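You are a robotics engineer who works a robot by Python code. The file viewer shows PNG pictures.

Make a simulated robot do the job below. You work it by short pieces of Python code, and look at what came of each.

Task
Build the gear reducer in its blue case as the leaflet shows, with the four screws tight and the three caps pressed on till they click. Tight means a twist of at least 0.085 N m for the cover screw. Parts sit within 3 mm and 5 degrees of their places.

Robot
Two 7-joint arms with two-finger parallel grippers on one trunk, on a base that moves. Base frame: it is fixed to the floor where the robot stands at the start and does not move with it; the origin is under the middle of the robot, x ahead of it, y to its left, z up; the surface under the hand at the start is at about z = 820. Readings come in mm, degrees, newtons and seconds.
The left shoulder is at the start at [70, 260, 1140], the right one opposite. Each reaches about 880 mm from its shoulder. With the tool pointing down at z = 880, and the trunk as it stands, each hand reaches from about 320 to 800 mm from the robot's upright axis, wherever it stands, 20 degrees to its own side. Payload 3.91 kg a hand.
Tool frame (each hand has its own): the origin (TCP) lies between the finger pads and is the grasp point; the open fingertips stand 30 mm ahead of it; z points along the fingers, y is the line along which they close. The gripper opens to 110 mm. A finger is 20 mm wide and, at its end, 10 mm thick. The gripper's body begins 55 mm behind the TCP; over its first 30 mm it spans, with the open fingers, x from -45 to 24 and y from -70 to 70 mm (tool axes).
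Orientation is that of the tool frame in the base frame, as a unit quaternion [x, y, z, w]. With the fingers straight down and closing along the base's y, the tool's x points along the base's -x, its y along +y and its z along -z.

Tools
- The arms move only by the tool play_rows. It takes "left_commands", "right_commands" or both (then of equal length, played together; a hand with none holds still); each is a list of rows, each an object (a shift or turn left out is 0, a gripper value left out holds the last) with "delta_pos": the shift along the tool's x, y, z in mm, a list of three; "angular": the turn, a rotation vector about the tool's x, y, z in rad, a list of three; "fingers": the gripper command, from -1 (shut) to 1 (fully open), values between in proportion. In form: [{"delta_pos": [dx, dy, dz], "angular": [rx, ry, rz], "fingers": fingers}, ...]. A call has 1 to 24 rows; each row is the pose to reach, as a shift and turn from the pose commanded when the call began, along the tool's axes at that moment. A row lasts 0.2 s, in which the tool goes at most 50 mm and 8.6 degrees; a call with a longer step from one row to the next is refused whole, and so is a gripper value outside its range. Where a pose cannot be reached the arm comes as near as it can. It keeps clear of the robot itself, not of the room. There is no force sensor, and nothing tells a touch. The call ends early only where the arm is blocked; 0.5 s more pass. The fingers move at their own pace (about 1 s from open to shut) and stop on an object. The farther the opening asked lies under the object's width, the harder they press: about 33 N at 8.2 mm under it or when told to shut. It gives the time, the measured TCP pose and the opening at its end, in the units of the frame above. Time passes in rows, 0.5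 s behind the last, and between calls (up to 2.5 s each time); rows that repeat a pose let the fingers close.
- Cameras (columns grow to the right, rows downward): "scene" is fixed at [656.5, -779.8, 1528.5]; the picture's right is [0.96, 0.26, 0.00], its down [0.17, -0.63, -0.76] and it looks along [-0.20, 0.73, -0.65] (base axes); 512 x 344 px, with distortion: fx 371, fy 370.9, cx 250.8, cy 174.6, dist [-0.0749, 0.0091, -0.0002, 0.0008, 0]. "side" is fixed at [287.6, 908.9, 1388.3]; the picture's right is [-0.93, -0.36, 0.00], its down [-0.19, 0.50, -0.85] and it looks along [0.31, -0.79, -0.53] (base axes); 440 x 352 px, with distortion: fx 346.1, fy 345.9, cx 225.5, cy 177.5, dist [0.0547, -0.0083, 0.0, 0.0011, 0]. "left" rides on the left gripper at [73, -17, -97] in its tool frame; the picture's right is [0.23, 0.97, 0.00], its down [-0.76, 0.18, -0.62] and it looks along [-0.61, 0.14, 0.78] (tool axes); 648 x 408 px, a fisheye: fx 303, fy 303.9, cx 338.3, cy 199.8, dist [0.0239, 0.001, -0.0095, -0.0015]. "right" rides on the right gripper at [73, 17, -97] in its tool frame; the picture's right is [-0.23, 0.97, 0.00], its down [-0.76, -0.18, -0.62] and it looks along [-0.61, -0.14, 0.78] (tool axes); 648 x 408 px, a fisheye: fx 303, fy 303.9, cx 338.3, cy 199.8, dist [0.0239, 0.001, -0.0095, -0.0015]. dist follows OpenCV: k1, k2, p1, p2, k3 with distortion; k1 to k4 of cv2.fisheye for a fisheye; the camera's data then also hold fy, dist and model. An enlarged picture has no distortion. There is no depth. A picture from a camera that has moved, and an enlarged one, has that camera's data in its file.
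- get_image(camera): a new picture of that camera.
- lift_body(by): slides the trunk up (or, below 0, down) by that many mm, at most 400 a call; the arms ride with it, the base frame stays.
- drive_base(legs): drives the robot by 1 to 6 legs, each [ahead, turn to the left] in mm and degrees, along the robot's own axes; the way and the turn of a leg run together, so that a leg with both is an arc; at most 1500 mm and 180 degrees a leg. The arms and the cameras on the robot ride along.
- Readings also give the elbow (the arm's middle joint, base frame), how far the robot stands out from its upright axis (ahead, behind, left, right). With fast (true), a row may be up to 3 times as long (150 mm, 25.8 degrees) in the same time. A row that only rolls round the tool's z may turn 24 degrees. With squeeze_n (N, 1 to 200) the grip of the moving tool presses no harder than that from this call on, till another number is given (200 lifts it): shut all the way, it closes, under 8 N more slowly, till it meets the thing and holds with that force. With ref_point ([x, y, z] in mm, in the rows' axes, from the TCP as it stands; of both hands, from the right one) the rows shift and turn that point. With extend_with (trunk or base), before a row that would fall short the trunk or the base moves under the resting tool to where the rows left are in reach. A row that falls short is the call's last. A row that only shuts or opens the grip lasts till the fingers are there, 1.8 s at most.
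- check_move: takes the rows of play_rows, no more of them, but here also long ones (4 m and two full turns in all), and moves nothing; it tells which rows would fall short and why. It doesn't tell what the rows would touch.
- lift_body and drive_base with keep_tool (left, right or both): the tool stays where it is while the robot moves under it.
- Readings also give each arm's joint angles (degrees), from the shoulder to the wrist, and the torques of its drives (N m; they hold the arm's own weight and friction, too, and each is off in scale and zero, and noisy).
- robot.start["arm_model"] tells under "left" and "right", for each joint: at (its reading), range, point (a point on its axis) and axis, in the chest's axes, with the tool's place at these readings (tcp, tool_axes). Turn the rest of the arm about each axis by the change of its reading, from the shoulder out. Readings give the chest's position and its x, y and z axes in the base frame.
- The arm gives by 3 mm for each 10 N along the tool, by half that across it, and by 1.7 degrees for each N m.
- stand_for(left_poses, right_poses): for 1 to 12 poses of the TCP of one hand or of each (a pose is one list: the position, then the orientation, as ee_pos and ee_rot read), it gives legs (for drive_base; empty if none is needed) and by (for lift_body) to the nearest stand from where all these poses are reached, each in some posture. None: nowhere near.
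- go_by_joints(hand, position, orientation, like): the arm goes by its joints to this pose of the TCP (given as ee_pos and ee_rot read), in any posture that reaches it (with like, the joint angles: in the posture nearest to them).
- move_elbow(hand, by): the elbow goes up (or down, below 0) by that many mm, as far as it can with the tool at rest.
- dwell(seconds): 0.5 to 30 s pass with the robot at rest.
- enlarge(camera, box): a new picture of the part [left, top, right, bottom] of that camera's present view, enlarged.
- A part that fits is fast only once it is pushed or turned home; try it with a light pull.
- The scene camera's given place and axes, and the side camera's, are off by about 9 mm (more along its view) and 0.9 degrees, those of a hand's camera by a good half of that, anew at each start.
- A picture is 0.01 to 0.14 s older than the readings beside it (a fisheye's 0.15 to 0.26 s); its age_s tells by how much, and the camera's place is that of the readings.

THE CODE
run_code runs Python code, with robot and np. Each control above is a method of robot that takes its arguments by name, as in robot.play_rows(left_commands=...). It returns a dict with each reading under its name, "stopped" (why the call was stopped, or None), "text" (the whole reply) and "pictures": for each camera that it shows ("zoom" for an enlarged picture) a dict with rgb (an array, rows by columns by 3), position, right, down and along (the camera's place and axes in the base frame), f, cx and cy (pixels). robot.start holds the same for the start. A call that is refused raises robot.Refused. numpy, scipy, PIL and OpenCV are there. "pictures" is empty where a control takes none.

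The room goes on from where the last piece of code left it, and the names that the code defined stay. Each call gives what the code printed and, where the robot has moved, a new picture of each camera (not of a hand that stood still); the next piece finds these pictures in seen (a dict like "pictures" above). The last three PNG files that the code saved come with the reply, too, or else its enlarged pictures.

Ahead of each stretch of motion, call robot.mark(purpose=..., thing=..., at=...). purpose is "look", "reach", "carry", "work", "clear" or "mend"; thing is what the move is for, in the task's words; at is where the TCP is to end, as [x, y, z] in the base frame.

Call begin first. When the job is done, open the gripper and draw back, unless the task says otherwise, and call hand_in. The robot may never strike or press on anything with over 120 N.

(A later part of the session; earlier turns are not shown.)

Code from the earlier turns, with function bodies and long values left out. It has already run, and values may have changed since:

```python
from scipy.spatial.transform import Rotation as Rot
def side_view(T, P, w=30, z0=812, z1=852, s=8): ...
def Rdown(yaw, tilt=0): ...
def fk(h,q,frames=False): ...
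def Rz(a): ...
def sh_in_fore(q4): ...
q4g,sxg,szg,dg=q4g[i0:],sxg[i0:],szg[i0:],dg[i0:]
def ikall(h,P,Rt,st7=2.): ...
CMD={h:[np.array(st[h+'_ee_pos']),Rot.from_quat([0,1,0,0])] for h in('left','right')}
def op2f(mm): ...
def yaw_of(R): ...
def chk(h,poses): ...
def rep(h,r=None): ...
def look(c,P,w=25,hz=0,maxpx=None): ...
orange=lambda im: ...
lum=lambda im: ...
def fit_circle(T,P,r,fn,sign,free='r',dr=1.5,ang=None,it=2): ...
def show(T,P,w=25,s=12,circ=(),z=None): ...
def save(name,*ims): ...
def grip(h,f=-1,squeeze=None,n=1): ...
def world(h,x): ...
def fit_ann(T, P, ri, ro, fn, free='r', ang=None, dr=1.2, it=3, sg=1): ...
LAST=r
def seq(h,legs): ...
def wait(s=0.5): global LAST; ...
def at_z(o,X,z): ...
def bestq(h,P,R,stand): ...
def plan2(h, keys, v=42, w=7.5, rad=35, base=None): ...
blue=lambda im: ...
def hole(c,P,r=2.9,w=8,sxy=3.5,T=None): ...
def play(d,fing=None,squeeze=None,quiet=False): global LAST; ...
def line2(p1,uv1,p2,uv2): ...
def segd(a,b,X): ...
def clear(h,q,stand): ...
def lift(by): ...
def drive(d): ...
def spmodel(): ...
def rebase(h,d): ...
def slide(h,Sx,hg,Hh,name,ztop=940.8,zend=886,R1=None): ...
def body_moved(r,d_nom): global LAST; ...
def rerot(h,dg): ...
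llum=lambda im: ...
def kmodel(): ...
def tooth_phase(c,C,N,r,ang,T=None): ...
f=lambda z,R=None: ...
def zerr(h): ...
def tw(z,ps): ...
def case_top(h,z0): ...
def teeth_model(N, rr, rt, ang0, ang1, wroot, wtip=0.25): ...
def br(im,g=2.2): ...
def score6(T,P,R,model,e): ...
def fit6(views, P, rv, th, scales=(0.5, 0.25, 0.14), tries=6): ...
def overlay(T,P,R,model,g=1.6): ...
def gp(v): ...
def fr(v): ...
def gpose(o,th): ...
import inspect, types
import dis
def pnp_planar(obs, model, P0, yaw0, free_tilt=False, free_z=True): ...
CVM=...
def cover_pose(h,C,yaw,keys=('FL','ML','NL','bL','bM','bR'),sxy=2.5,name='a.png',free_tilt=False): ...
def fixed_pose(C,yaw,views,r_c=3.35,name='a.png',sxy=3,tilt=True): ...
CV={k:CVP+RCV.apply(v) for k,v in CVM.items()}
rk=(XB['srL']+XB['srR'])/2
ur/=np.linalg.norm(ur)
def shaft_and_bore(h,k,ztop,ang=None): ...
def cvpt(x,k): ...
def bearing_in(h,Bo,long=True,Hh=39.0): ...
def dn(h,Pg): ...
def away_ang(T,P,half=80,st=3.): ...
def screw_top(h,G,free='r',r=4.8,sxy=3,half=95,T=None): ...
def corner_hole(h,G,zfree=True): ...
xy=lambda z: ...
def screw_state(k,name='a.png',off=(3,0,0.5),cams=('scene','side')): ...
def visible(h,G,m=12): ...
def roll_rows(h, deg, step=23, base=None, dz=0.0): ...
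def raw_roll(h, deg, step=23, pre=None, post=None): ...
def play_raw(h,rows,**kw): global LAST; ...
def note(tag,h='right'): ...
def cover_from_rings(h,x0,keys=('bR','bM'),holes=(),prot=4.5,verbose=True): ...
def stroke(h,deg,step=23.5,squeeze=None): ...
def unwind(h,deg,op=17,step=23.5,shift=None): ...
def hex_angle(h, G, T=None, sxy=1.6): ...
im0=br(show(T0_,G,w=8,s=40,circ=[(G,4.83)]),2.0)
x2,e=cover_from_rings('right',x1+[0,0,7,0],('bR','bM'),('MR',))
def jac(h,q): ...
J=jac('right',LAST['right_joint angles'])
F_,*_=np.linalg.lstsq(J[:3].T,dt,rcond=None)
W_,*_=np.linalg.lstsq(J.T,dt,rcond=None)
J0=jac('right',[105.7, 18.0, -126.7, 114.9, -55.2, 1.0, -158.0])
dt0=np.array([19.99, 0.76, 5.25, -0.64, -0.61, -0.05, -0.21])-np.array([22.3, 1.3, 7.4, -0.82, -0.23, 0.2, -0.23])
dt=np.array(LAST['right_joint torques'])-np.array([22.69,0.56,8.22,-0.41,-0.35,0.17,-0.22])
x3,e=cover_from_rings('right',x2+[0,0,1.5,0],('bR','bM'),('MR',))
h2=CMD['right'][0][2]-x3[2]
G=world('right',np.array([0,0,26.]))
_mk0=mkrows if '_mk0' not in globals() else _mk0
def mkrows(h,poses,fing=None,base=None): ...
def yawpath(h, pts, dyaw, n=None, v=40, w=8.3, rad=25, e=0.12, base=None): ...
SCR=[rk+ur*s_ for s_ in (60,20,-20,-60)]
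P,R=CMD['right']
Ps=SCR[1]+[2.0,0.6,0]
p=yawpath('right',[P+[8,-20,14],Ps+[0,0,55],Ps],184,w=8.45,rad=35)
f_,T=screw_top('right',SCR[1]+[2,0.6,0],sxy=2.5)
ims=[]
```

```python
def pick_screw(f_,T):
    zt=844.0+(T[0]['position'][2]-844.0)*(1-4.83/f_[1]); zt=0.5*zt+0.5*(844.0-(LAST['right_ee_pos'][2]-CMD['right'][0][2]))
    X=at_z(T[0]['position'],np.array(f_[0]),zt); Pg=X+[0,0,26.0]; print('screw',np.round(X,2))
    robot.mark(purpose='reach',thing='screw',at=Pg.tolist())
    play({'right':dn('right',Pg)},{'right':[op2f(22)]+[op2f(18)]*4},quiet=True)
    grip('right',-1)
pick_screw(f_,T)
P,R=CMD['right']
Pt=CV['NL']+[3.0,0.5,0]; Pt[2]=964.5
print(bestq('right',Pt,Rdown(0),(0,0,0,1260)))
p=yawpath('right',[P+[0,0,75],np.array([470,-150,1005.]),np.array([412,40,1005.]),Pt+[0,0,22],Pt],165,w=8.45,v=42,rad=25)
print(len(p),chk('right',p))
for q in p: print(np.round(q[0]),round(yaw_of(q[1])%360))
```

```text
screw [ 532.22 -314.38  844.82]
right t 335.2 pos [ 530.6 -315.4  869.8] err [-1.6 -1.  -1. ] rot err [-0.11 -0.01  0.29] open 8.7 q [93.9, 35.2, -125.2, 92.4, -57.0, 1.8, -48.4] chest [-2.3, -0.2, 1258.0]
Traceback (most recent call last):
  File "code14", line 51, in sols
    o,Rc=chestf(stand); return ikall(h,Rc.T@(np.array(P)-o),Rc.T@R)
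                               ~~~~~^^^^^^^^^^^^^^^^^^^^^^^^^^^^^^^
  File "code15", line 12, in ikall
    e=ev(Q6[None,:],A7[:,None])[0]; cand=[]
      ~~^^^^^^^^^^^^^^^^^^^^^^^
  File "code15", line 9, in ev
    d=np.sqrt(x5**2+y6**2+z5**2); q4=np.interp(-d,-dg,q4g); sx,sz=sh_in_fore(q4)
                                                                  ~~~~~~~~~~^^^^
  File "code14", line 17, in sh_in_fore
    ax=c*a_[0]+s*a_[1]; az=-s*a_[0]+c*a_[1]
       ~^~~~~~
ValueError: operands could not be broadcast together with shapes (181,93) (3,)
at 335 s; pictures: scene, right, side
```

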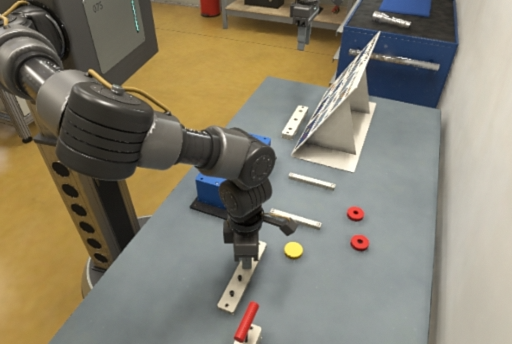

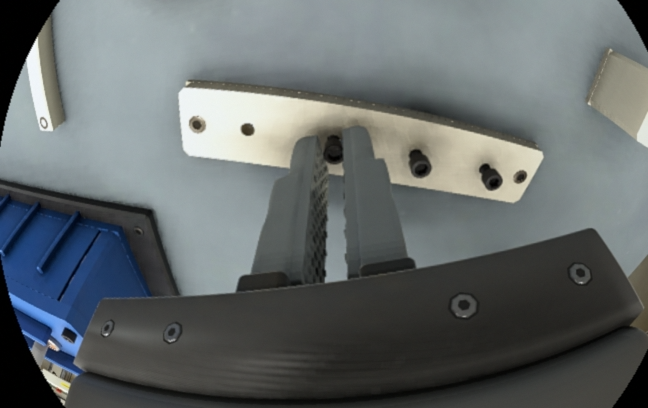

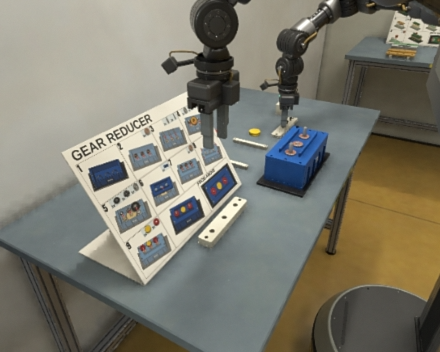

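```python
dis.dis(sh_in_fore)
am=robot.start['arm_model']['right']; print(am)
print(q4g[:3],dg[:3],q4g[-3:],dg[-3:])
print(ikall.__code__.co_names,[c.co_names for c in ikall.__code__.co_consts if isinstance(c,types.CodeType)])
```

```text
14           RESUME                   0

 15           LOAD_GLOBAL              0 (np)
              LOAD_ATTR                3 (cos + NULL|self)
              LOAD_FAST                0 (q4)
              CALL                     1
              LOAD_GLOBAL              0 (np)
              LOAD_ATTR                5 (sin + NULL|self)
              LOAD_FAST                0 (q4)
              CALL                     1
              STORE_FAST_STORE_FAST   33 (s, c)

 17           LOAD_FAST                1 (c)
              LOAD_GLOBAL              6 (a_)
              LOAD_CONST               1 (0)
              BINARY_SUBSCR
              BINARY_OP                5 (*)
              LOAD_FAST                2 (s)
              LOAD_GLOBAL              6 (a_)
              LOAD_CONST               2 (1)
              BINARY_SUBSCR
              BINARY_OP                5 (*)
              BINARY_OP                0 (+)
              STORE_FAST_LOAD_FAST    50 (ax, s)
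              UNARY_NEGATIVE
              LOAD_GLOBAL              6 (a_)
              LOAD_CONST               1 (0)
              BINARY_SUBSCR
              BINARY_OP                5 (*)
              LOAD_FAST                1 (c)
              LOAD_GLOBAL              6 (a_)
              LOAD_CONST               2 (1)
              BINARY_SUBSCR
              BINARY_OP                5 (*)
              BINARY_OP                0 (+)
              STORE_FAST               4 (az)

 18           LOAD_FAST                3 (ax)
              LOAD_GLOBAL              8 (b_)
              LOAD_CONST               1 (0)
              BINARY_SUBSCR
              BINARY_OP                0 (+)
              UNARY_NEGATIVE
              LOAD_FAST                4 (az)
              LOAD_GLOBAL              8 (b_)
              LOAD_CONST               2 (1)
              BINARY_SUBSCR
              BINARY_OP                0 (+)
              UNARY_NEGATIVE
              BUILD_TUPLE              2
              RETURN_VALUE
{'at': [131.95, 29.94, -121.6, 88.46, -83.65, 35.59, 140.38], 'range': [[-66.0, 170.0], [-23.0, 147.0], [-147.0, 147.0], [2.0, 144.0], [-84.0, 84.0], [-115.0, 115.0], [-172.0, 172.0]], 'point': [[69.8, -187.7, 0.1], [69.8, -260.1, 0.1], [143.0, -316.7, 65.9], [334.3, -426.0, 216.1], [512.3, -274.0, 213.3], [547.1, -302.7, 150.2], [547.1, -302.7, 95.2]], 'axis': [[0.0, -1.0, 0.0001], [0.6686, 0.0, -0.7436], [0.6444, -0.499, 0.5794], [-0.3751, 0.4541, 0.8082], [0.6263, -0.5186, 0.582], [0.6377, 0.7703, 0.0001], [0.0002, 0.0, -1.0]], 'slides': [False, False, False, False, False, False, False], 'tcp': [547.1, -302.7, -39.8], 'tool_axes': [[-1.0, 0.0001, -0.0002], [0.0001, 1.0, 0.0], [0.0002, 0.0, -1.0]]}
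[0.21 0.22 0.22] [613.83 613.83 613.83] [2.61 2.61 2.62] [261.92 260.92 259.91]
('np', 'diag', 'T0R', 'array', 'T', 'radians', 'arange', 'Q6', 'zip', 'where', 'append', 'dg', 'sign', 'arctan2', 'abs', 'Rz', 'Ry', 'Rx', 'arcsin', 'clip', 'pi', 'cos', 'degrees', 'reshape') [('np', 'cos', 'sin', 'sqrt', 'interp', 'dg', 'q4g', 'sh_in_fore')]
at 335 s; pictures: none, as the robot has not moved
```

```python
q_now=np.array(LAST['right_joint angles'],float); Pk,Rk=fk('right',q_now)[:2]
bestc=None
for s1 in (1,-1):
  for s2 in (1,-1):
    for s3 in (1,-1):
      for s4 in (1,-1):
        a_=np.array([s1*31.0,s2*378.4]); b_=np.array([s3*31.0,s4*232.0])
        d_=np.hypot(*sh_in_fore(q4g)); err=np.abs(d_-dg).max()
        if err<2:
            Q_=np.array(ikall('right',np.array(Pk),np.array(Rk)))
            e_=np.median([np.linalg.norm(fk('right',q)[0]-Pk) for q in Q_[::10]]) if len(Q_) else 1e9
            print(s1,s2,s3,s4,round(err,2),len(Q_),round(e_,2))
            if bestc is None or e_<bestc[0]: bestc=(e_,a_.copy(),b_.copy())
a_,b_=bestc[1:]; IKAB=(a_.copy(),b_.copy())
P,R=CMD['right']
Pt=CV['NL']+[3.0,0.5,0]; Pt[2]=964.5
print(bestq('right',Pt,Rdown(0),(0,0,0,1260)))
p=yawpath('right',[P+[0,0,75],np.array([470,-150,1005.]),np.array([412,40,1005.]),Pt+[0,0,22],Pt],165,w=8.45,v=42,rad=25)
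print(len(p),chk('right',p))
for q in p: print(np.round(q[0]),round(yaw_of(q[1])%360))
```

```text
1 -1 -1 -1 0.1 118 0.22
-1 1 1 1 0.1 170 1095.68
[(11, [99, -11, -108, 98, -68, 6, -160]), (-48, [-70, 195, 58, 100, -50, 12, -154])]
21 every row is in reach
[ 532. -314.  879.] 200
[ 532. -314.  897.] 208
[ 532. -314.  923.] 216
[ 528. -304.  947.] 225
[ 519. -280.  958.] 233
[ 510. -256.  967.] 241
[ 501. -231.  976.] 249
[ 491. -207.  985.] 257
[ 482. -182.  993.] 266
[ 473. -157. 1001.] 274
[ 464. -131. 1005.] 282
[ 456. -105. 1005.] 290
[ 448.  -78. 1005.] 298
[ 440.  -52. 1005.] 307
[ 432.  -26. 1005.] 315
[ 424.    1. 1005.] 323
[ 416.   27. 1004.] 331
[408.  52. 996.] 339
[404.  64. 980.] 348
[404.  65. 968.] 356
[404.  65. 964.] 0
at 335 s; pictures: scene, side
```

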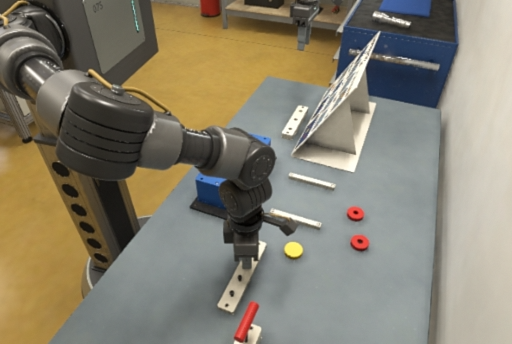

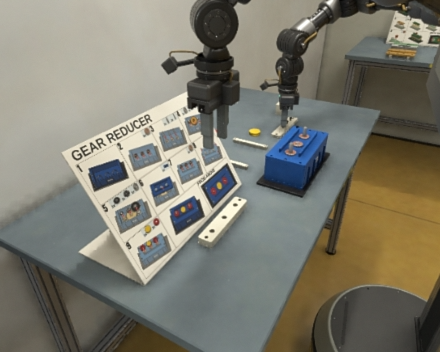

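```python
robot.mark(purpose='carry',thing='screw to the near left corner',at=Pt.tolist())
p=[(P+[0,0,3],R)]+p
play({'right':p},quiet=True); wait(); rep('right')
def measure_corner(k,x0,rings,holes):
    h='right'; obs=[];mod=[]
    G=cvpt(x0,k); f_,T=hole(h,G,r=3.41,w=9,sxy=3.5)[:2]
    ang=away_ang(T,G,120,3.)+180
    f_=fit_circle(T,np.array(f_[0]),3.45,blue,1,free='r',dr=0.5,ang=ang); print(k,f_)
    d=np.array(f_[0])-G; x0=x0+[d[0],d[1],0,0]
    Xh=np.array(f_[0]); o=T[0]['position']
    obs.append((o,Xh)); mod.append(CVM[k]); zs=[]
    for kk in rings:
        G2=cvpt(x0,kk)+[0,0,4.5]; T2=look(h,G2,w=20)
        g=fit_ann(T2,G2,9.04,12.88,orange,free='r',dr=2.5); g=fit_ann(T2,np.array(g[0]),9.04,12.88,orange,free='r'); gz=fit_ann(T2,np.array(g[0]),9.04,12.88,orange,free='z')
        print(kk,g[0],gz[0],gz[3:]); obs.append((o,np.array(g[0]))); mod.append(np.array(CVM[kk])+[0,0.2,4.5])
    for kk in holes:
        G2=cvpt(x0,kk); r=3.82 if kk[0]=='M' else 3.41
        g,T2=hole(h,G2,r=r,w=r+6,sxy=2.5)[:2]; print(kk,g); obs.append((o,np.array(g[0]))); mod.append(CVM[kk])
    x,e=pnp_planar(obs,np.array(mod,float),x0[:3],x0[3]); print(np.round(x,2),np.round(e,2))
    Xh=at_z(o,Xh,x[2])
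    Gt=world(h,np.array([0,0,45.5])); Gh=world(h,np.array([0,0,26.])); Tt=look(h,world(h,np.array([0,0,38.])),w=12,hz=16)
    save('a.png',br(show(T,Xh,w=8,s=30,circ=[(Xh,3.41)]),1.6),br(show(Tt,Gt,w=8,s=30,circ=[(Gt,2.9)]),2),br(show(Tt,Gh,w=8,s=30,circ=[(Gh,4.83)]),2))
    return Xh,x
for k in CV: print(k,visible('right',CV[k]+[3,0.5,0.8]))
Xh,xk=measure_corner('NL',np.array([430.7,-47.3,908.4,-8.4]),('bL','bM'),())
print(Xh,CMD['right'][0])
```

```text
right t 340.6 pos [400.3  66.1 963.7] err [-3.4  1.  -0.8] rot err [ 0.   -0.11  0.11] open 8.7 q [107.2, -14.5, -117.7, 100.8, -55.7, 10.6, -155.7] chest [-2.8, -0.2, 1260.1]
FL (np.True_, array([349., 241.]))
ML (np.True_, array([343., 192.]))
NL (np.True_, array([335., 126.]))
FR (np.True_, array([106., 250.]))
MR (np.True_, array([ 81., 215.]))
NR (np.True_, array([ 56., 173.]))
bL (np.True_, array([279., 197.]))
bM (np.True_, array([193., 205.]))
bR (np.True_, array([127., 211.]))
NL (array([408.36,  63.09, 908.4 ]), np.float64(3.2325176902661115), 0.01861804926818067, 77)
bL [443.7   19.55 912.9 ] [443.26  19.52 913.37] (0.168, 171)
bM [432.34 -38.09 912.9 ] [431.9  -37.52 913.55] (0.08, 240)
[432.81 -50.35 905.79  -9.94] [-0.41 -0.23  0.83  0.06 -0.42  0.17]
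[409.63  62.75 905.79] [403.67  65.11 964.5 ]
at 341 s; pictures: scene, right, side, a.png
```

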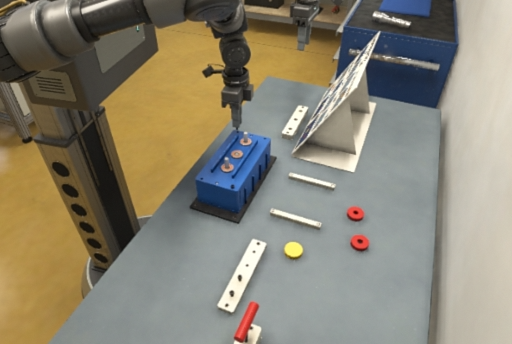

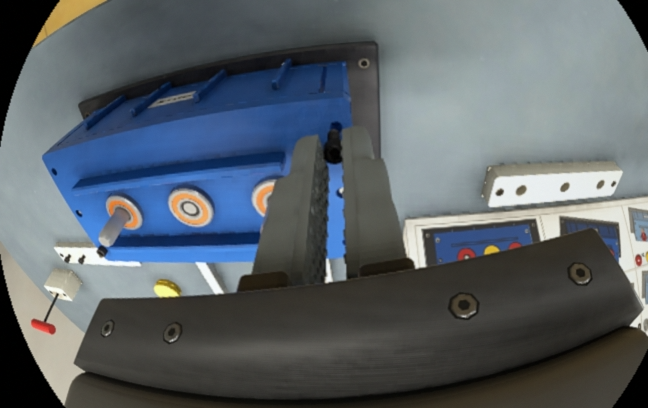

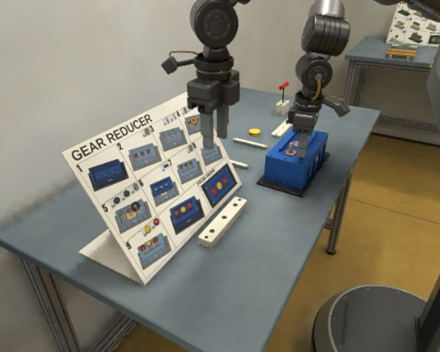

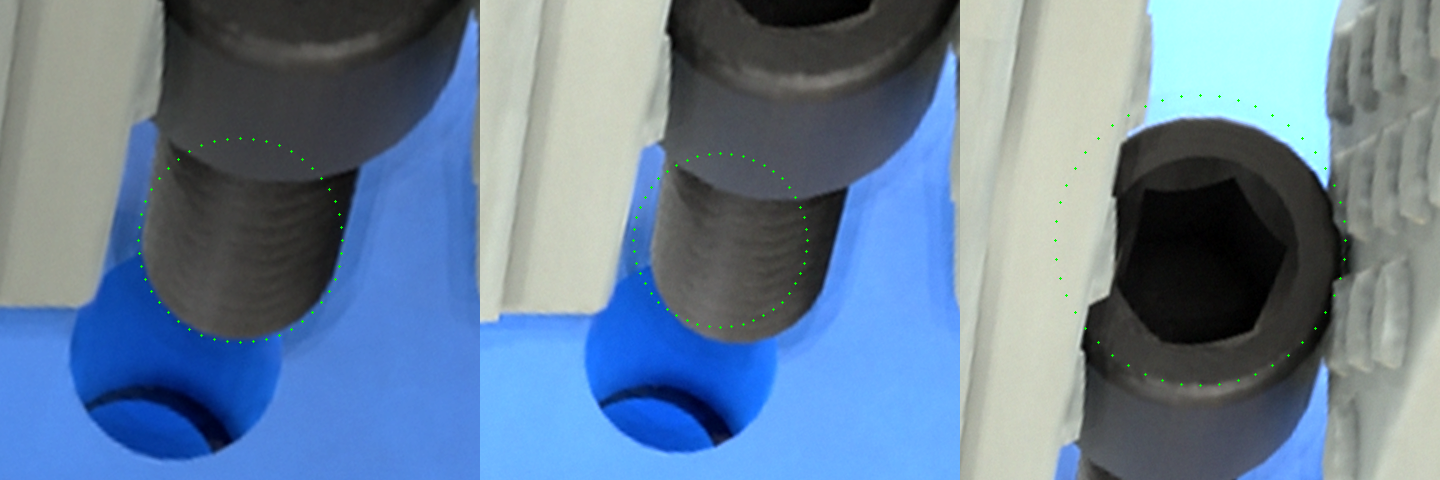

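```python
G=np.array([404.5,65.2,908.4]); T=look('right',G,w=9,hz=3)
ang=away_ang(T,G,100,3.)+180
f_=fit_circle(T,G,3.45,lum,1,free='r',dr=0.6,ang=ang); print(f_)
Xh=np.array(f_[0]); o=T[0]['position']
obs=[(o,Xh)];mod=[CVM['NL']]
x0=np.array([431.3,-47.0,908.4,-8.4])
for kk in ('bM','bR'):
    G2=cvpt(x0,kk)+[0,0,4.5]; T2=look('right',G2,w=20)
    g=fit_ann(T2,G2,9.04,12.88,orange,free='r',dr=2.0); g=fit_ann(T2,np.array(g[0]),9.04,12.88,orange,free='r'); print(kk,g)
    obs.append((o,np.array(g[0]))); mod.append(np.array(CVM[kk])+[0,0.2,4.5])
for kk in ('NR',):
    g,T2=hole('right',cvpt(x0,kk),r=3.41,w=10,sxy=3.5)[:2]; print(g); obs.append((o,np.array(g[0]))); mod.append(CVM[kk])
xk,e=pnp_planar(obs,np.array(mod,float),x0[:3],x0[3]); print(np.round(xk,2),np.round(e,2),at_z(o,Xh,xk[2]))
ims=[br(show(T,Xh,w=8,s=30,circ=[(Xh,f_[1])]),1.6)]
for c in ('scene','side'):
    Tc=look(c,CV['NL']+[0,0,14],w=12,hz=20); ims.append(br(side_view(Tc,CV['NL'],w=12,z0=900,z1=940,s=18),1.5))
    print(c,Tc[0]['position'])
save('a.png',*ims)
```

```text
(array([404.62,  65.23, 908.4 ]), np.float64(3.440760074573383), 0.0010848078772789371, 67)
bM (array([432.34, -38.08, 912.9 ]), np.float64(11.007), np.float64(1.806), 0.067, 240)
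bR (array([423.5 , -97.47, 912.9 ]), np.float64(11.019), np.float64(1.784), 0.101, 193)
(array([ 372.86, -149.14,  908.4 ]), np.float64(3.4802661054151582), 0.0005405467903649708, 120)
[430.13 -47.22 909.27  -8.39] [-0.08 -0.13  0.17  0.05  0.11  0.15 -0.2  -0.08] [404.22  65.33 909.27]
scene [ 665.75 -771.31 1521.38]
side [ 290.95  899.17 1380.19]
at 341 s; pictures: a.png
```

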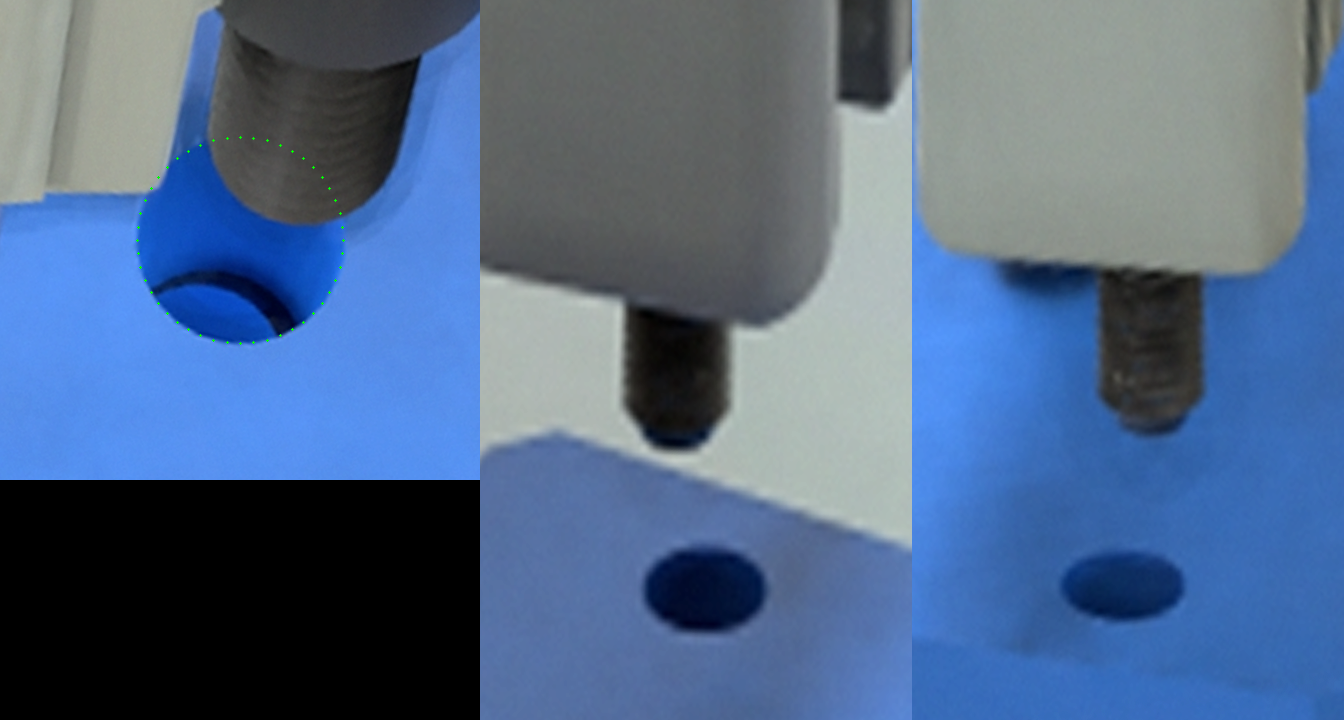

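```python
def set_and_start(Tt,Xh,deg_to=165):
    h='right'; zc=Xh[2]
    xy=lambda z: np.array([Tt[0],Tt[1],z])
    robot.mark(purpose='work',thing='set the screw into its hole',at=xy(zc+32.9).tolist())
    play({h:seq(h,[(xy(zc+52.5),4),(xy(zc+48.5),4),(xy(zc+43.5),2.5),(xy(zc+38),2.8),(xy(zc+32.9),1.8)])},quiet=True); note('set')
    return
def first_stroke(Xh,q_end=165):
    h='right'; deg=q_end-LAST['right_joint angles'][6]
    sh=np.array([Xh[0],Xh[1],CMD[h][0][2]])-CMD[h][0]; d=CMD[h][1].inv().apply(sh).tolist(); step=23.5
    n=int(np.ceil((deg-8)/step+0.5)); w=np.ones(n); w[-1]=0.5; a=np.r_[8,8+np.cumsum(w)/w.sum()*(deg-8)]
    robot.mark(purpose='work',thing='turn the screw in',at=(CMD[h][0]+sh).tolist())
    play_raw(h,[{'delta_pos':d,'angular':[0,0,float(np.radians(x))]} for x in a]); note('turn1')
    return deg
Xh=np.array([404.4,65.3,908.9])
set_and_start(np.array([405.1,65.9]),Xh)
print('z lag by reading',LAST['right_ee_pos'][2]-CMD['right'][0][2])
ims=[]
for c in ('scene','side'):
    Tc=look(c,CV['NL']+[0,0,8],w=14,hz=14); ims.append(br(side_view(Tc,CV['NL'],w=16,z0=898,z1=930,s=14.6),1.5))
save('a.png',*ims)
```

```text
set t 342.6 pos [402.0, 65.7, 945.9] cmd [405.1  65.9 941.8] yaw 0.0 q7 -156.6 tq [17.11, 2.44, 5.79, -1.12, 0.12, 0.29, -0.31] open 8.8
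z lag by reading 4.100000000000023
at 343 s; pictures: scene, right, side, a.png
```

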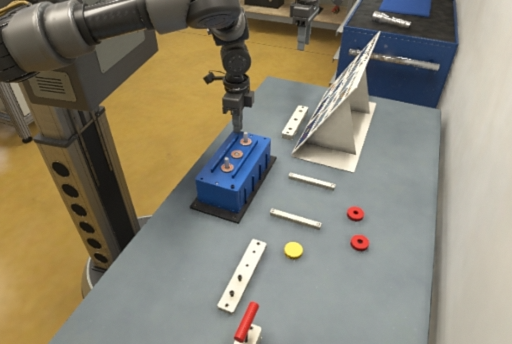

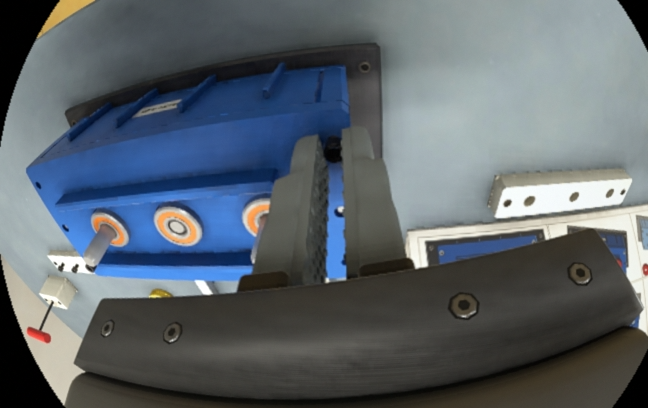

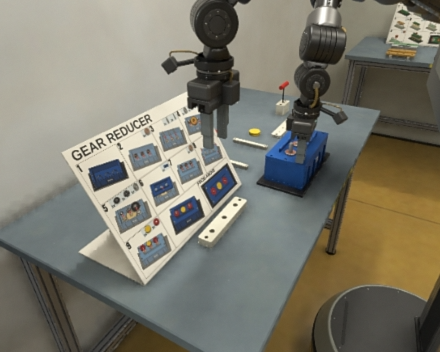

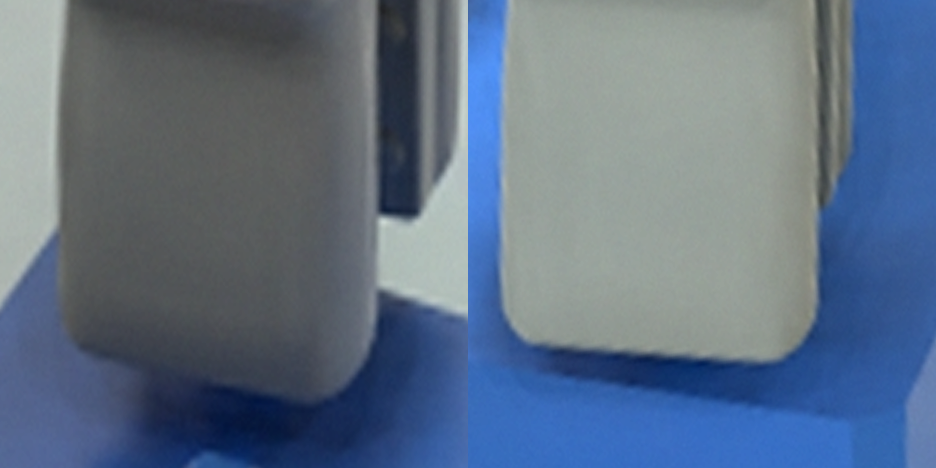

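```python
def head_pic(z=None):
    G=world('right',np.array([0,0,24.5])); T=look('right',G,w=22,hz=8)
    f_,_=screw_top('right',G,sxy=2.0,T=T,half=80)
    Gc=np.array(f_[0]); print('head',np.round(Gc,2),round(float(f_[1]),3),f_[2:])
    return br(show(T,Gc,w=24,s=16,circ=[(Gc,4.83)]),1.8),Gc,T
tot=first_stroke(Xh)
def back(q_to=-167,shift=None):
    d=LAST['right_joint angles'][6]-q_to+2.5
    unwind('right',d,shift=shift); note('unwound')
def fwd(q_to=166,deg=None):
    d=deg or (q_to-LAST['right_joint angles'][6]+2.5)
    stroke('right',d); note('turn'); return d
back(-165); wait(); im1,G1_,T1_=head_pic()
tot+=fwd(); back(-165); wait(); im2,G2_,T2_=head_pic()
save('a.png',im1,im2); print(tot)
```

```text
turn1 t 346.0 pos [400.3, 67.0, 943.5] cmd [404.4  65.3 941.8] yaw 38.4 q7 158.9 tq [17.72, 2.55, 5.92, -0.36, -1.13, 0.71, -0.29] open 8.7
unwound t 350.0 pos [401.6, 64.5, 942.7] cmd [404.4  65.3 941.8] yaw 4.8 q7 -159.7 tq [20.22, 4.98, 6.81, -2.23, -0.24, 0.25, -0.23] open 16.7
head [402.1  67.2 917.3] 4.835 (0.10195858121580503, 41)
turn t 354.3 pos [401.0, 65.1, 941.5] cmd [404.4  65.3 941.8] yaw 36.8 q7 160.6 tq [22.12, 3.1, 8.64, -0.87, -1.2, 0.15, -0.28] open 8.7
unwound t 358.6 pos [401.6, 64.2, 941.6] cmd [404.4  65.3 941.8] yaw 4.9 q7 -159.6 tq [21.0, 4.79, 7.51, -2.34, -0.31, 0.3, -0.3] open 16.7
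head [403.85  66.09 917.3 ] 4.692 (0.019792903334603373, 53)
649.6
at 359 s; pictures: scene, right, side, a.png
```

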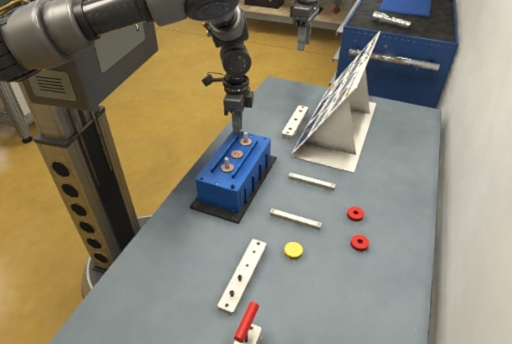

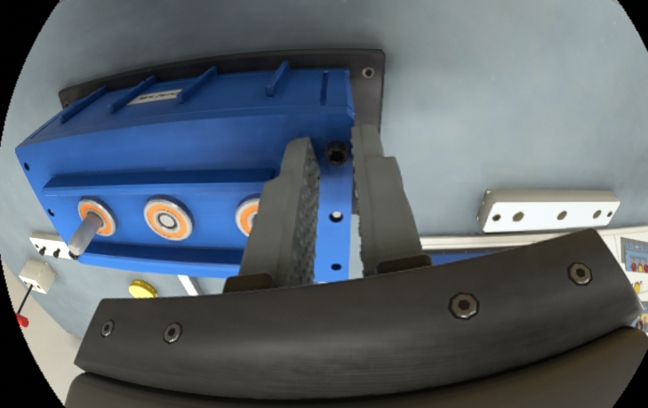

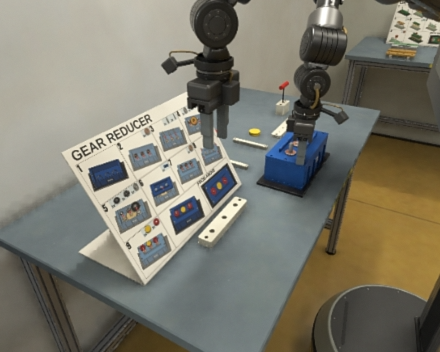

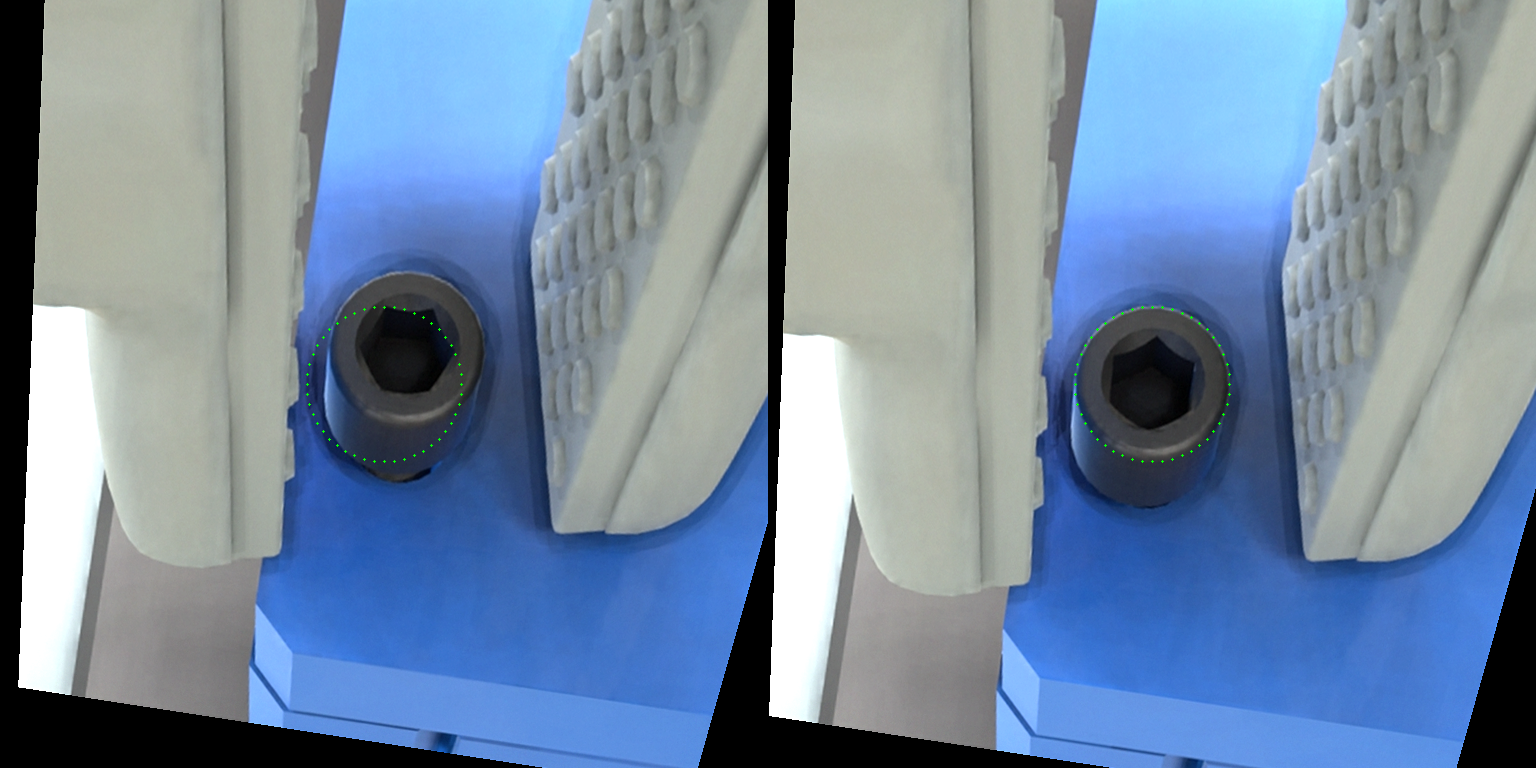

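```python
tot+=fwd(deg=330)
unwind('right',336); note('unwound')
tot+=fwd(deg=336)
unwind('right',336); note('unwound')
tot+=fwd(deg=336)
unwind('right',336); wait(); note('unwound')
G=world('right',np.array([0,0,27.])); b0,T=hex_angle('right',G); print(b0)
im1,G1_,T1_=head_pic()
print(tot)
save('a.png',im1)
```

```text
turn t 363.2 pos [400.5, 64.3, 941.3] cmd [404.4  65.3 941.8] yaw 34.9 q7 163.0 tq [20.91, 2.89, 8.03, -0.45, -0.87, 0.29, -0.18] open 8.3
unwound t 367.3 pos [401.2, 64.2, 941.1] cmd [404.4  65.3 941.8] yaw 10.9 q7 -166.0 tq [20.76, 3.8, 7.5, -1.63, -0.24, 0.3, -0.22] open 17.2
turn t 371.4 pos [402.0, 64.1, 940.4] cmd [404.4  65.3 941.8] yaw 34.9 q7 163.0 tq [21.27, 3.57, 7.53, -1.21, -1.08, 0.02, -0.21] open 8.9
unwound t 375.6 pos [401.7, 65.5, 941.4] cmd [404.4  65.3 941.8] yaw 10.9 q7 -166.1 tq [20.37, 4.53, 7.0, -2.16, -0.28, 0.23, -0.18] open 16.7
turn t 379.7 pos [401.8, 66.8, 940.4] cmd [404.4  65.3 941.8] yaw 34.9 q7 163.2 tq [21.23, 3.23, 8.57, -0.57, -1.11, 0.64, -0.33] open 8.6
unwound t 384.3 pos [401.3, 63.1, 942.2] cmd [404.4  65.3 941.8] yaw 10.9 q7 -165.7 tq [19.75, 4.5, 6.79, -2.19, -0.22, 0.16, -0.26] open 16.8
(np.float64(0.7624245218771323), np.float64(16.0), np.float64(-1.2399999999999998), np.float64(0.9200000000000021))
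head [403.25  66.16 917.3 ] 4.746 (0.05776200057949721, 50)
1651.6
at 384 s; pictures: scene, right, side, a.png
```

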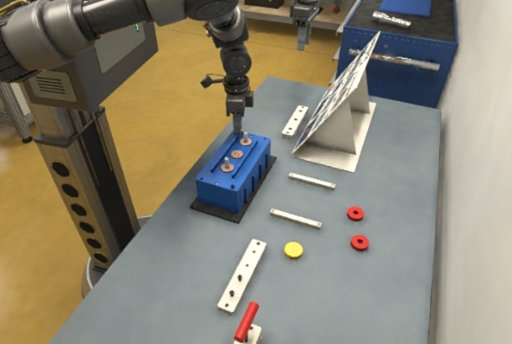

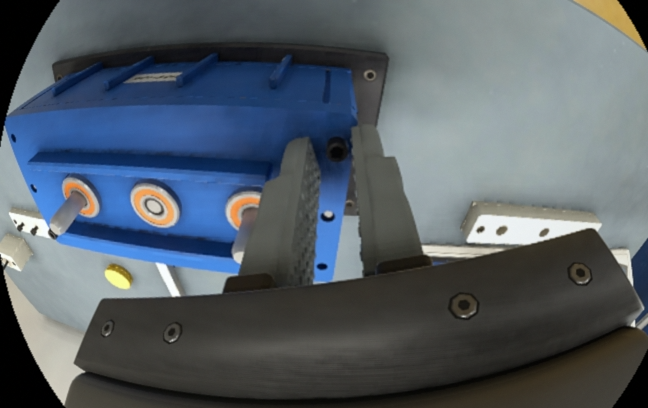

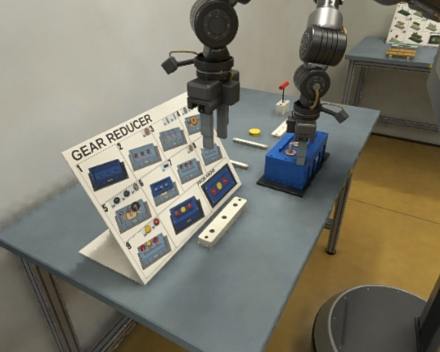

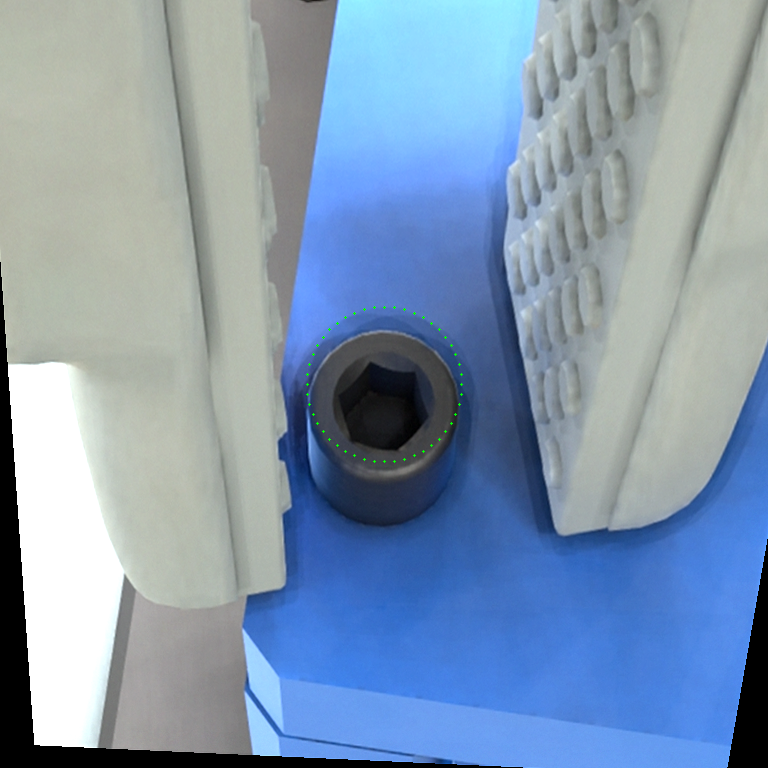

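```python
tot+=fwd(deg=326); wait()
G=world('right',np.array([0,0,27.])); b1,T=hex_angle('right',G); print(b1,'expected if no slip',(b0[1]-326+5)%60)
save('a.png',br(show(T,G,w=12,s=27,circ=[(G,4.83),(G,3.15)]),2.0))
```

```text
turn t 388.5 pos [400.5, 64.3, 940.8] cmd [404.4  65.3 941.8] yaw 44.9 q7 153.2 tq [21.79, 1.82, 8.9, -0.6, -0.28, 0.15, -0.16] open 8.6
(np.float64(0.7339793986327631), np.float64(22.0), np.float64(0.2000000000000015), np.float64(0.2000000000000015)) expected if no slip 55.0
at 389 s; pictures: scene, right, side, a.png
```

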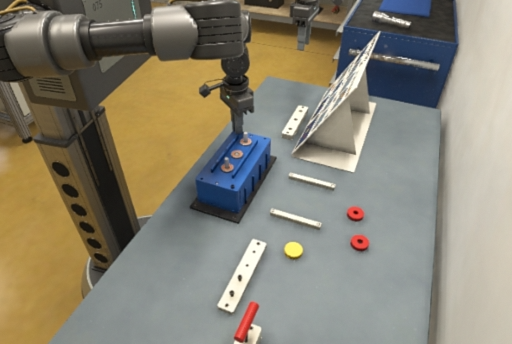

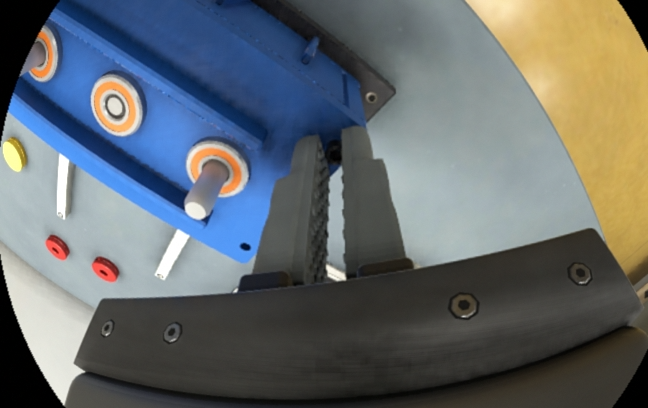

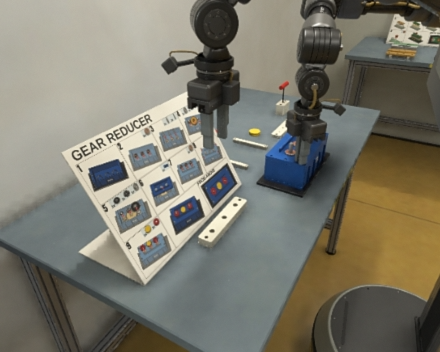

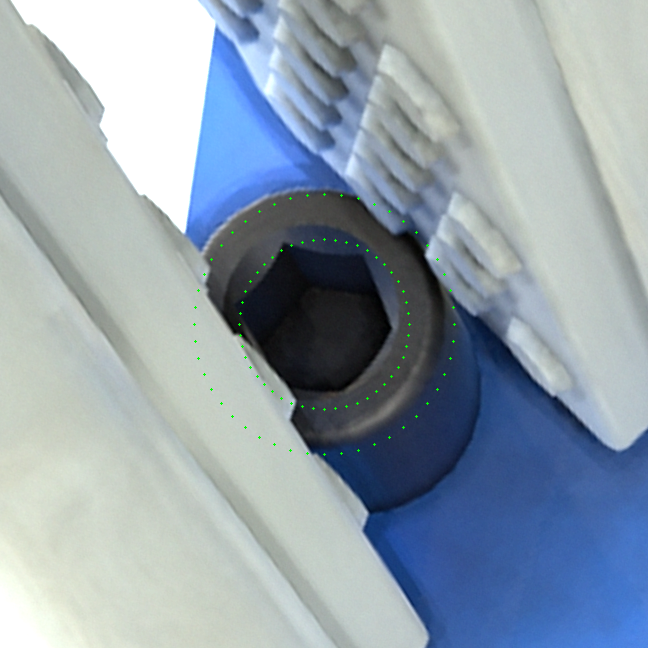

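```python
def leave_to_screw(i,dyaw,via):
    P,R=CMD['right']; Ps=SCR[i]+[0.0,0.0,0]; Ps[2]=892
    p=yawpath('right',[P+[0,0,50]]+via+[Ps+[0,0,55],Ps],dyaw,w=8.45,v=44,rad=25)
    print(len(p),chk('right',p))
    robot.mark(purpose='reach',thing='screw',at=Ps.tolist())
    p=[(P,R)]+p; assert len(p)<=24
    play({'right':p},{'right':[op2f(22)]*len(p)},quiet=True); wait(); rep('right')
    f_,T=screw_top('right',SCR[i],sxy=2.5); print(f_)
    save('a.png',br(show(T,np.array(f_[0]),w=10,s=26,circ=[(np.array(f_[0]),f_[1])]),2.0))
    return f_,T
f_,T=leave_to_screw(2,160,[np.array([470,-150,995.])])
ims=[]
for c in ('scene','side'):
    Tc=look(c,CV['NL']+[0,0,3],w=12,hz=8); ims.append(br(side_view(Tc,CV['NL'],w=12,z0=898,z1=922,s=22),1.5))
save('b.png',*ims)
```

```text
20 every row is in reach
right t 394.5 pos [ 525.1 -354.2  892.7] err [-1.6 -0.4  0.7] rot err [0.11 0.02 0.39] open 22.4 q [97.0, 40.8, -125.6, 94.3, -58.6, 3.1, -62.5] chest [-0.5, -1.0, 1259.7]
(array([ 527.57, -352.98,  844.  ]), np.float64(4.808963676814141), 0.018739960009418244, 64)
at 394 s; pictures: scene, right, side, a.png, b.png
```

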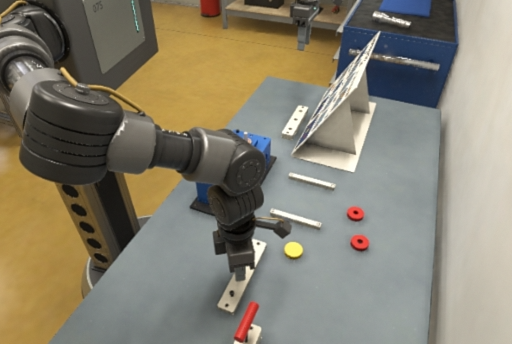

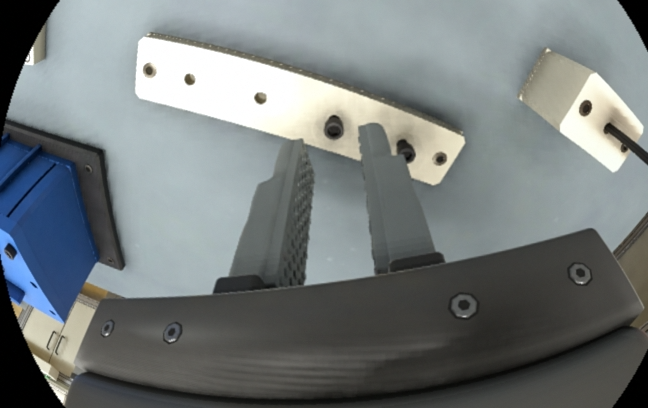

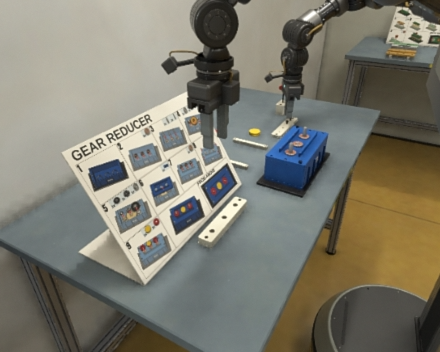

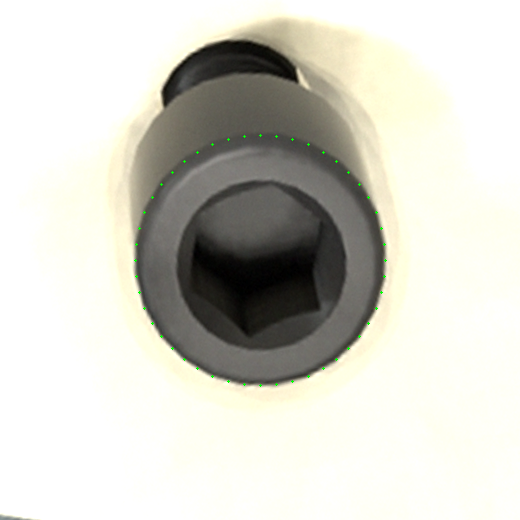

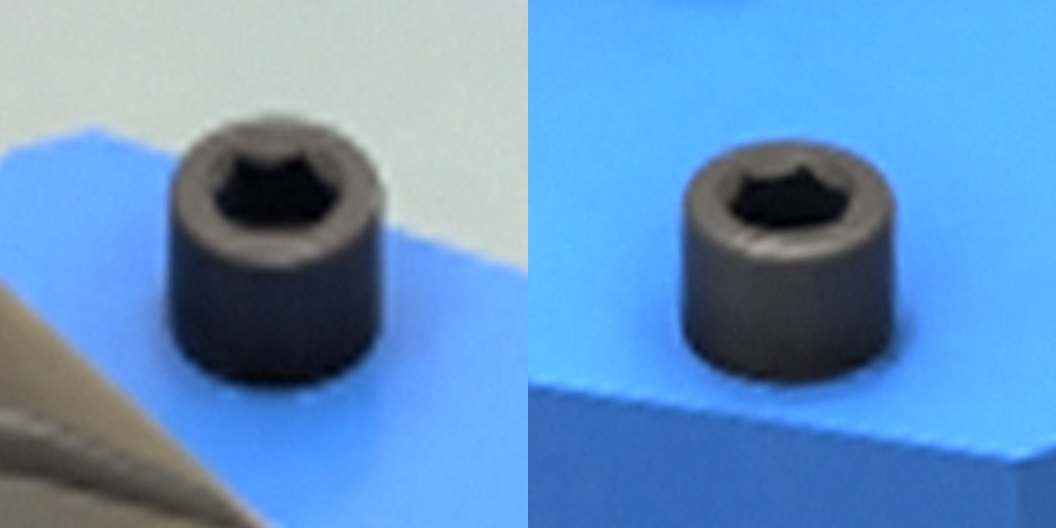

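```python
pick_screw(f_,T)
def carry_screw(k,dyaw,via,name):
    P,R=CMD['right']; Pt=CV[k]+[3.0,0.5,0]; Pt[2]=966
    p=[(P+[0,0,3],R)]+yawpath('right',[P+[0,0,75]]+via+[Pt+[0,0,22],Pt],dyaw,w=8.45,v=42,rad=25,base=(P+[0,0,3],R))
    t_=chk('right',p); print(len(p),t_); assert t_.startswith('every') and len(p)<=24
    robot.mark(purpose='carry',thing=name,at=Pt.tolist())
    play({'right':p},quiet=True); wait(); rep('right')
def measure_corner(k,x0,rings,holes):
    h='right'; obs=[];mod=[]
    for kk in holes:
        G2=cvpt(x0,kk); r=3.82 if kk[0]=='M' else 3.41
        g,T2=hole(h,G2,r=r,w=r+6,sxy=3)[:2]; print(kk,g); o=T2[0]['position']; obs.append((o,np.array(g[0]))); mod.append(CVM[kk])
    for kk in rings:
        G2=cvpt(x0,kk)+[0,0,4.5]; T2=look(h,G2,w=20); o=T2[0]['position']
        g=fit_ann(T2,G2,9.04,12.88,orange,free='r',dr=2.5); g=fit_ann(T2,np.array(g[0]),9.04,12.88,orange,free='r')
        print(kk,g); obs.append((o,np.array(g[0]))); mod.append(np.array(CVM[kk])+[0,0.2,4.5])
    x,e=pnp_planar(obs,np.array(mod,float),x0[:3],x0[3]); print(np.round(x,2),np.round(e,2),cvpt(x,k))
    G=cvpt(x,k); T=look(h,G,w=9,hz=3); ang=away_ang(T,G,100,3.)+180
    f_=fit_circle(T,G,3.45,lum,1,free='r',dr=1.0,ang=ang); f_=fit_circle(T,np.array(f_[0]),3.45,lum,1,free='r',dr=0.5,ang=ang); print(k,f_)
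    obs.append((o,np.array(f_[0]))); mod.append(CVM[k])
    x,e=pnp_planar(obs,np.array(mod,float),x0[:3],x0[3]); print(np.round(x,2),np.round(e,2))
    Xh=at_z(o,np.array(f_[0]),x[2])
    Gt=world(h,np.array([0,0,45.5])); Gh=world(h,np.array([0,0,26.])); Tt=look(h,world(h,np.array([0,0,38.])),w=12,hz=16)
    save('a.png',br(show(T,Xh,w=8,s=30,circ=[(Xh,3.41)]),1.6),br(show(Tt,Gt,w=8,s=30,circ=[(Gt,2.9)]),2),br(show(Tt,Gh,w=8,s=30,circ=[(Gh,4.83)]),2))
    ims=[]
    for c in ('scene','side'):
        Tc=look(c,CV[k]+[0,0,14],w=12,hz=20); ims.append(br(side_view(Tc,CV[k],w=12,z0=900,z1=940,s=18),1.5))
    save('b.png',*ims)
    return Xh,x
carry_screw('FL',155,[np.array([512,-200,992.]),np.array([492,20,998.])],'screw to the far left corner')
Xh,xk=measure_corner('FL',np.array([430.7,-47.3,908.4,-8.4]),('bL','bM'),('ML','FR')[:1])
print(Xh,CMD['right'][0])
```

```text
screw [ 527.27 -353.03  843.36]
right t 396.7 pos [ 526.4 -353.1  870.4] err [-0.9 -0.1  1. ] rot err [0.2  0.16 0.39] open 8.9 q [94.1, 39.8, -125.8, 92.0, -56.8, 2.3, -63.4] chest [-0.7, -0.9, 1259.7]
21 every row is in reach
right t 401.9 pos [484.   54.4 965.7] err [-2.9  0.6 -0.3] rot err [-0.   -0.23  0.1 ] open 8.9 q [106.4, -13.2, -123.2, 85.9, -54.0, 18.2, -169.8] chest [-0.8, 0.5, 1263.0]
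ML (array([445.76,  59.16, 908.4 ]), np.float64(3.863030832193265), 0.0012686712028542324, 117)
bL (array([440.17,  21.35, 912.9 ]), np.float64(10.968), np.float64(1.933), 0.02, 186)
bM (array([431.7 , -37.81, 912.9 ]), np.float64(10.998), np.float64(1.871), 0.06, 240)
[430.22 -47.45 908.7   -8.24] [ 0.05  0.05 -0.08 -0.08  0.03  0.03] [487.23  53.12 908.7 ]
FL (array([487.06,  53.01, 908.7 ]), np.float64(3.44381254251874), 0.017798493114866698, 67)
[430.22 -47.53 908.54  -8.24] [ 0.09  0.12 -0.05 -0.05  0.04 -0.01 -0.08 -0.05]
[487.13  52.99 908.54] [486.9   53.77 966.  ]
at 402 s; pictures: scene, right, side, a.png, b.png
```

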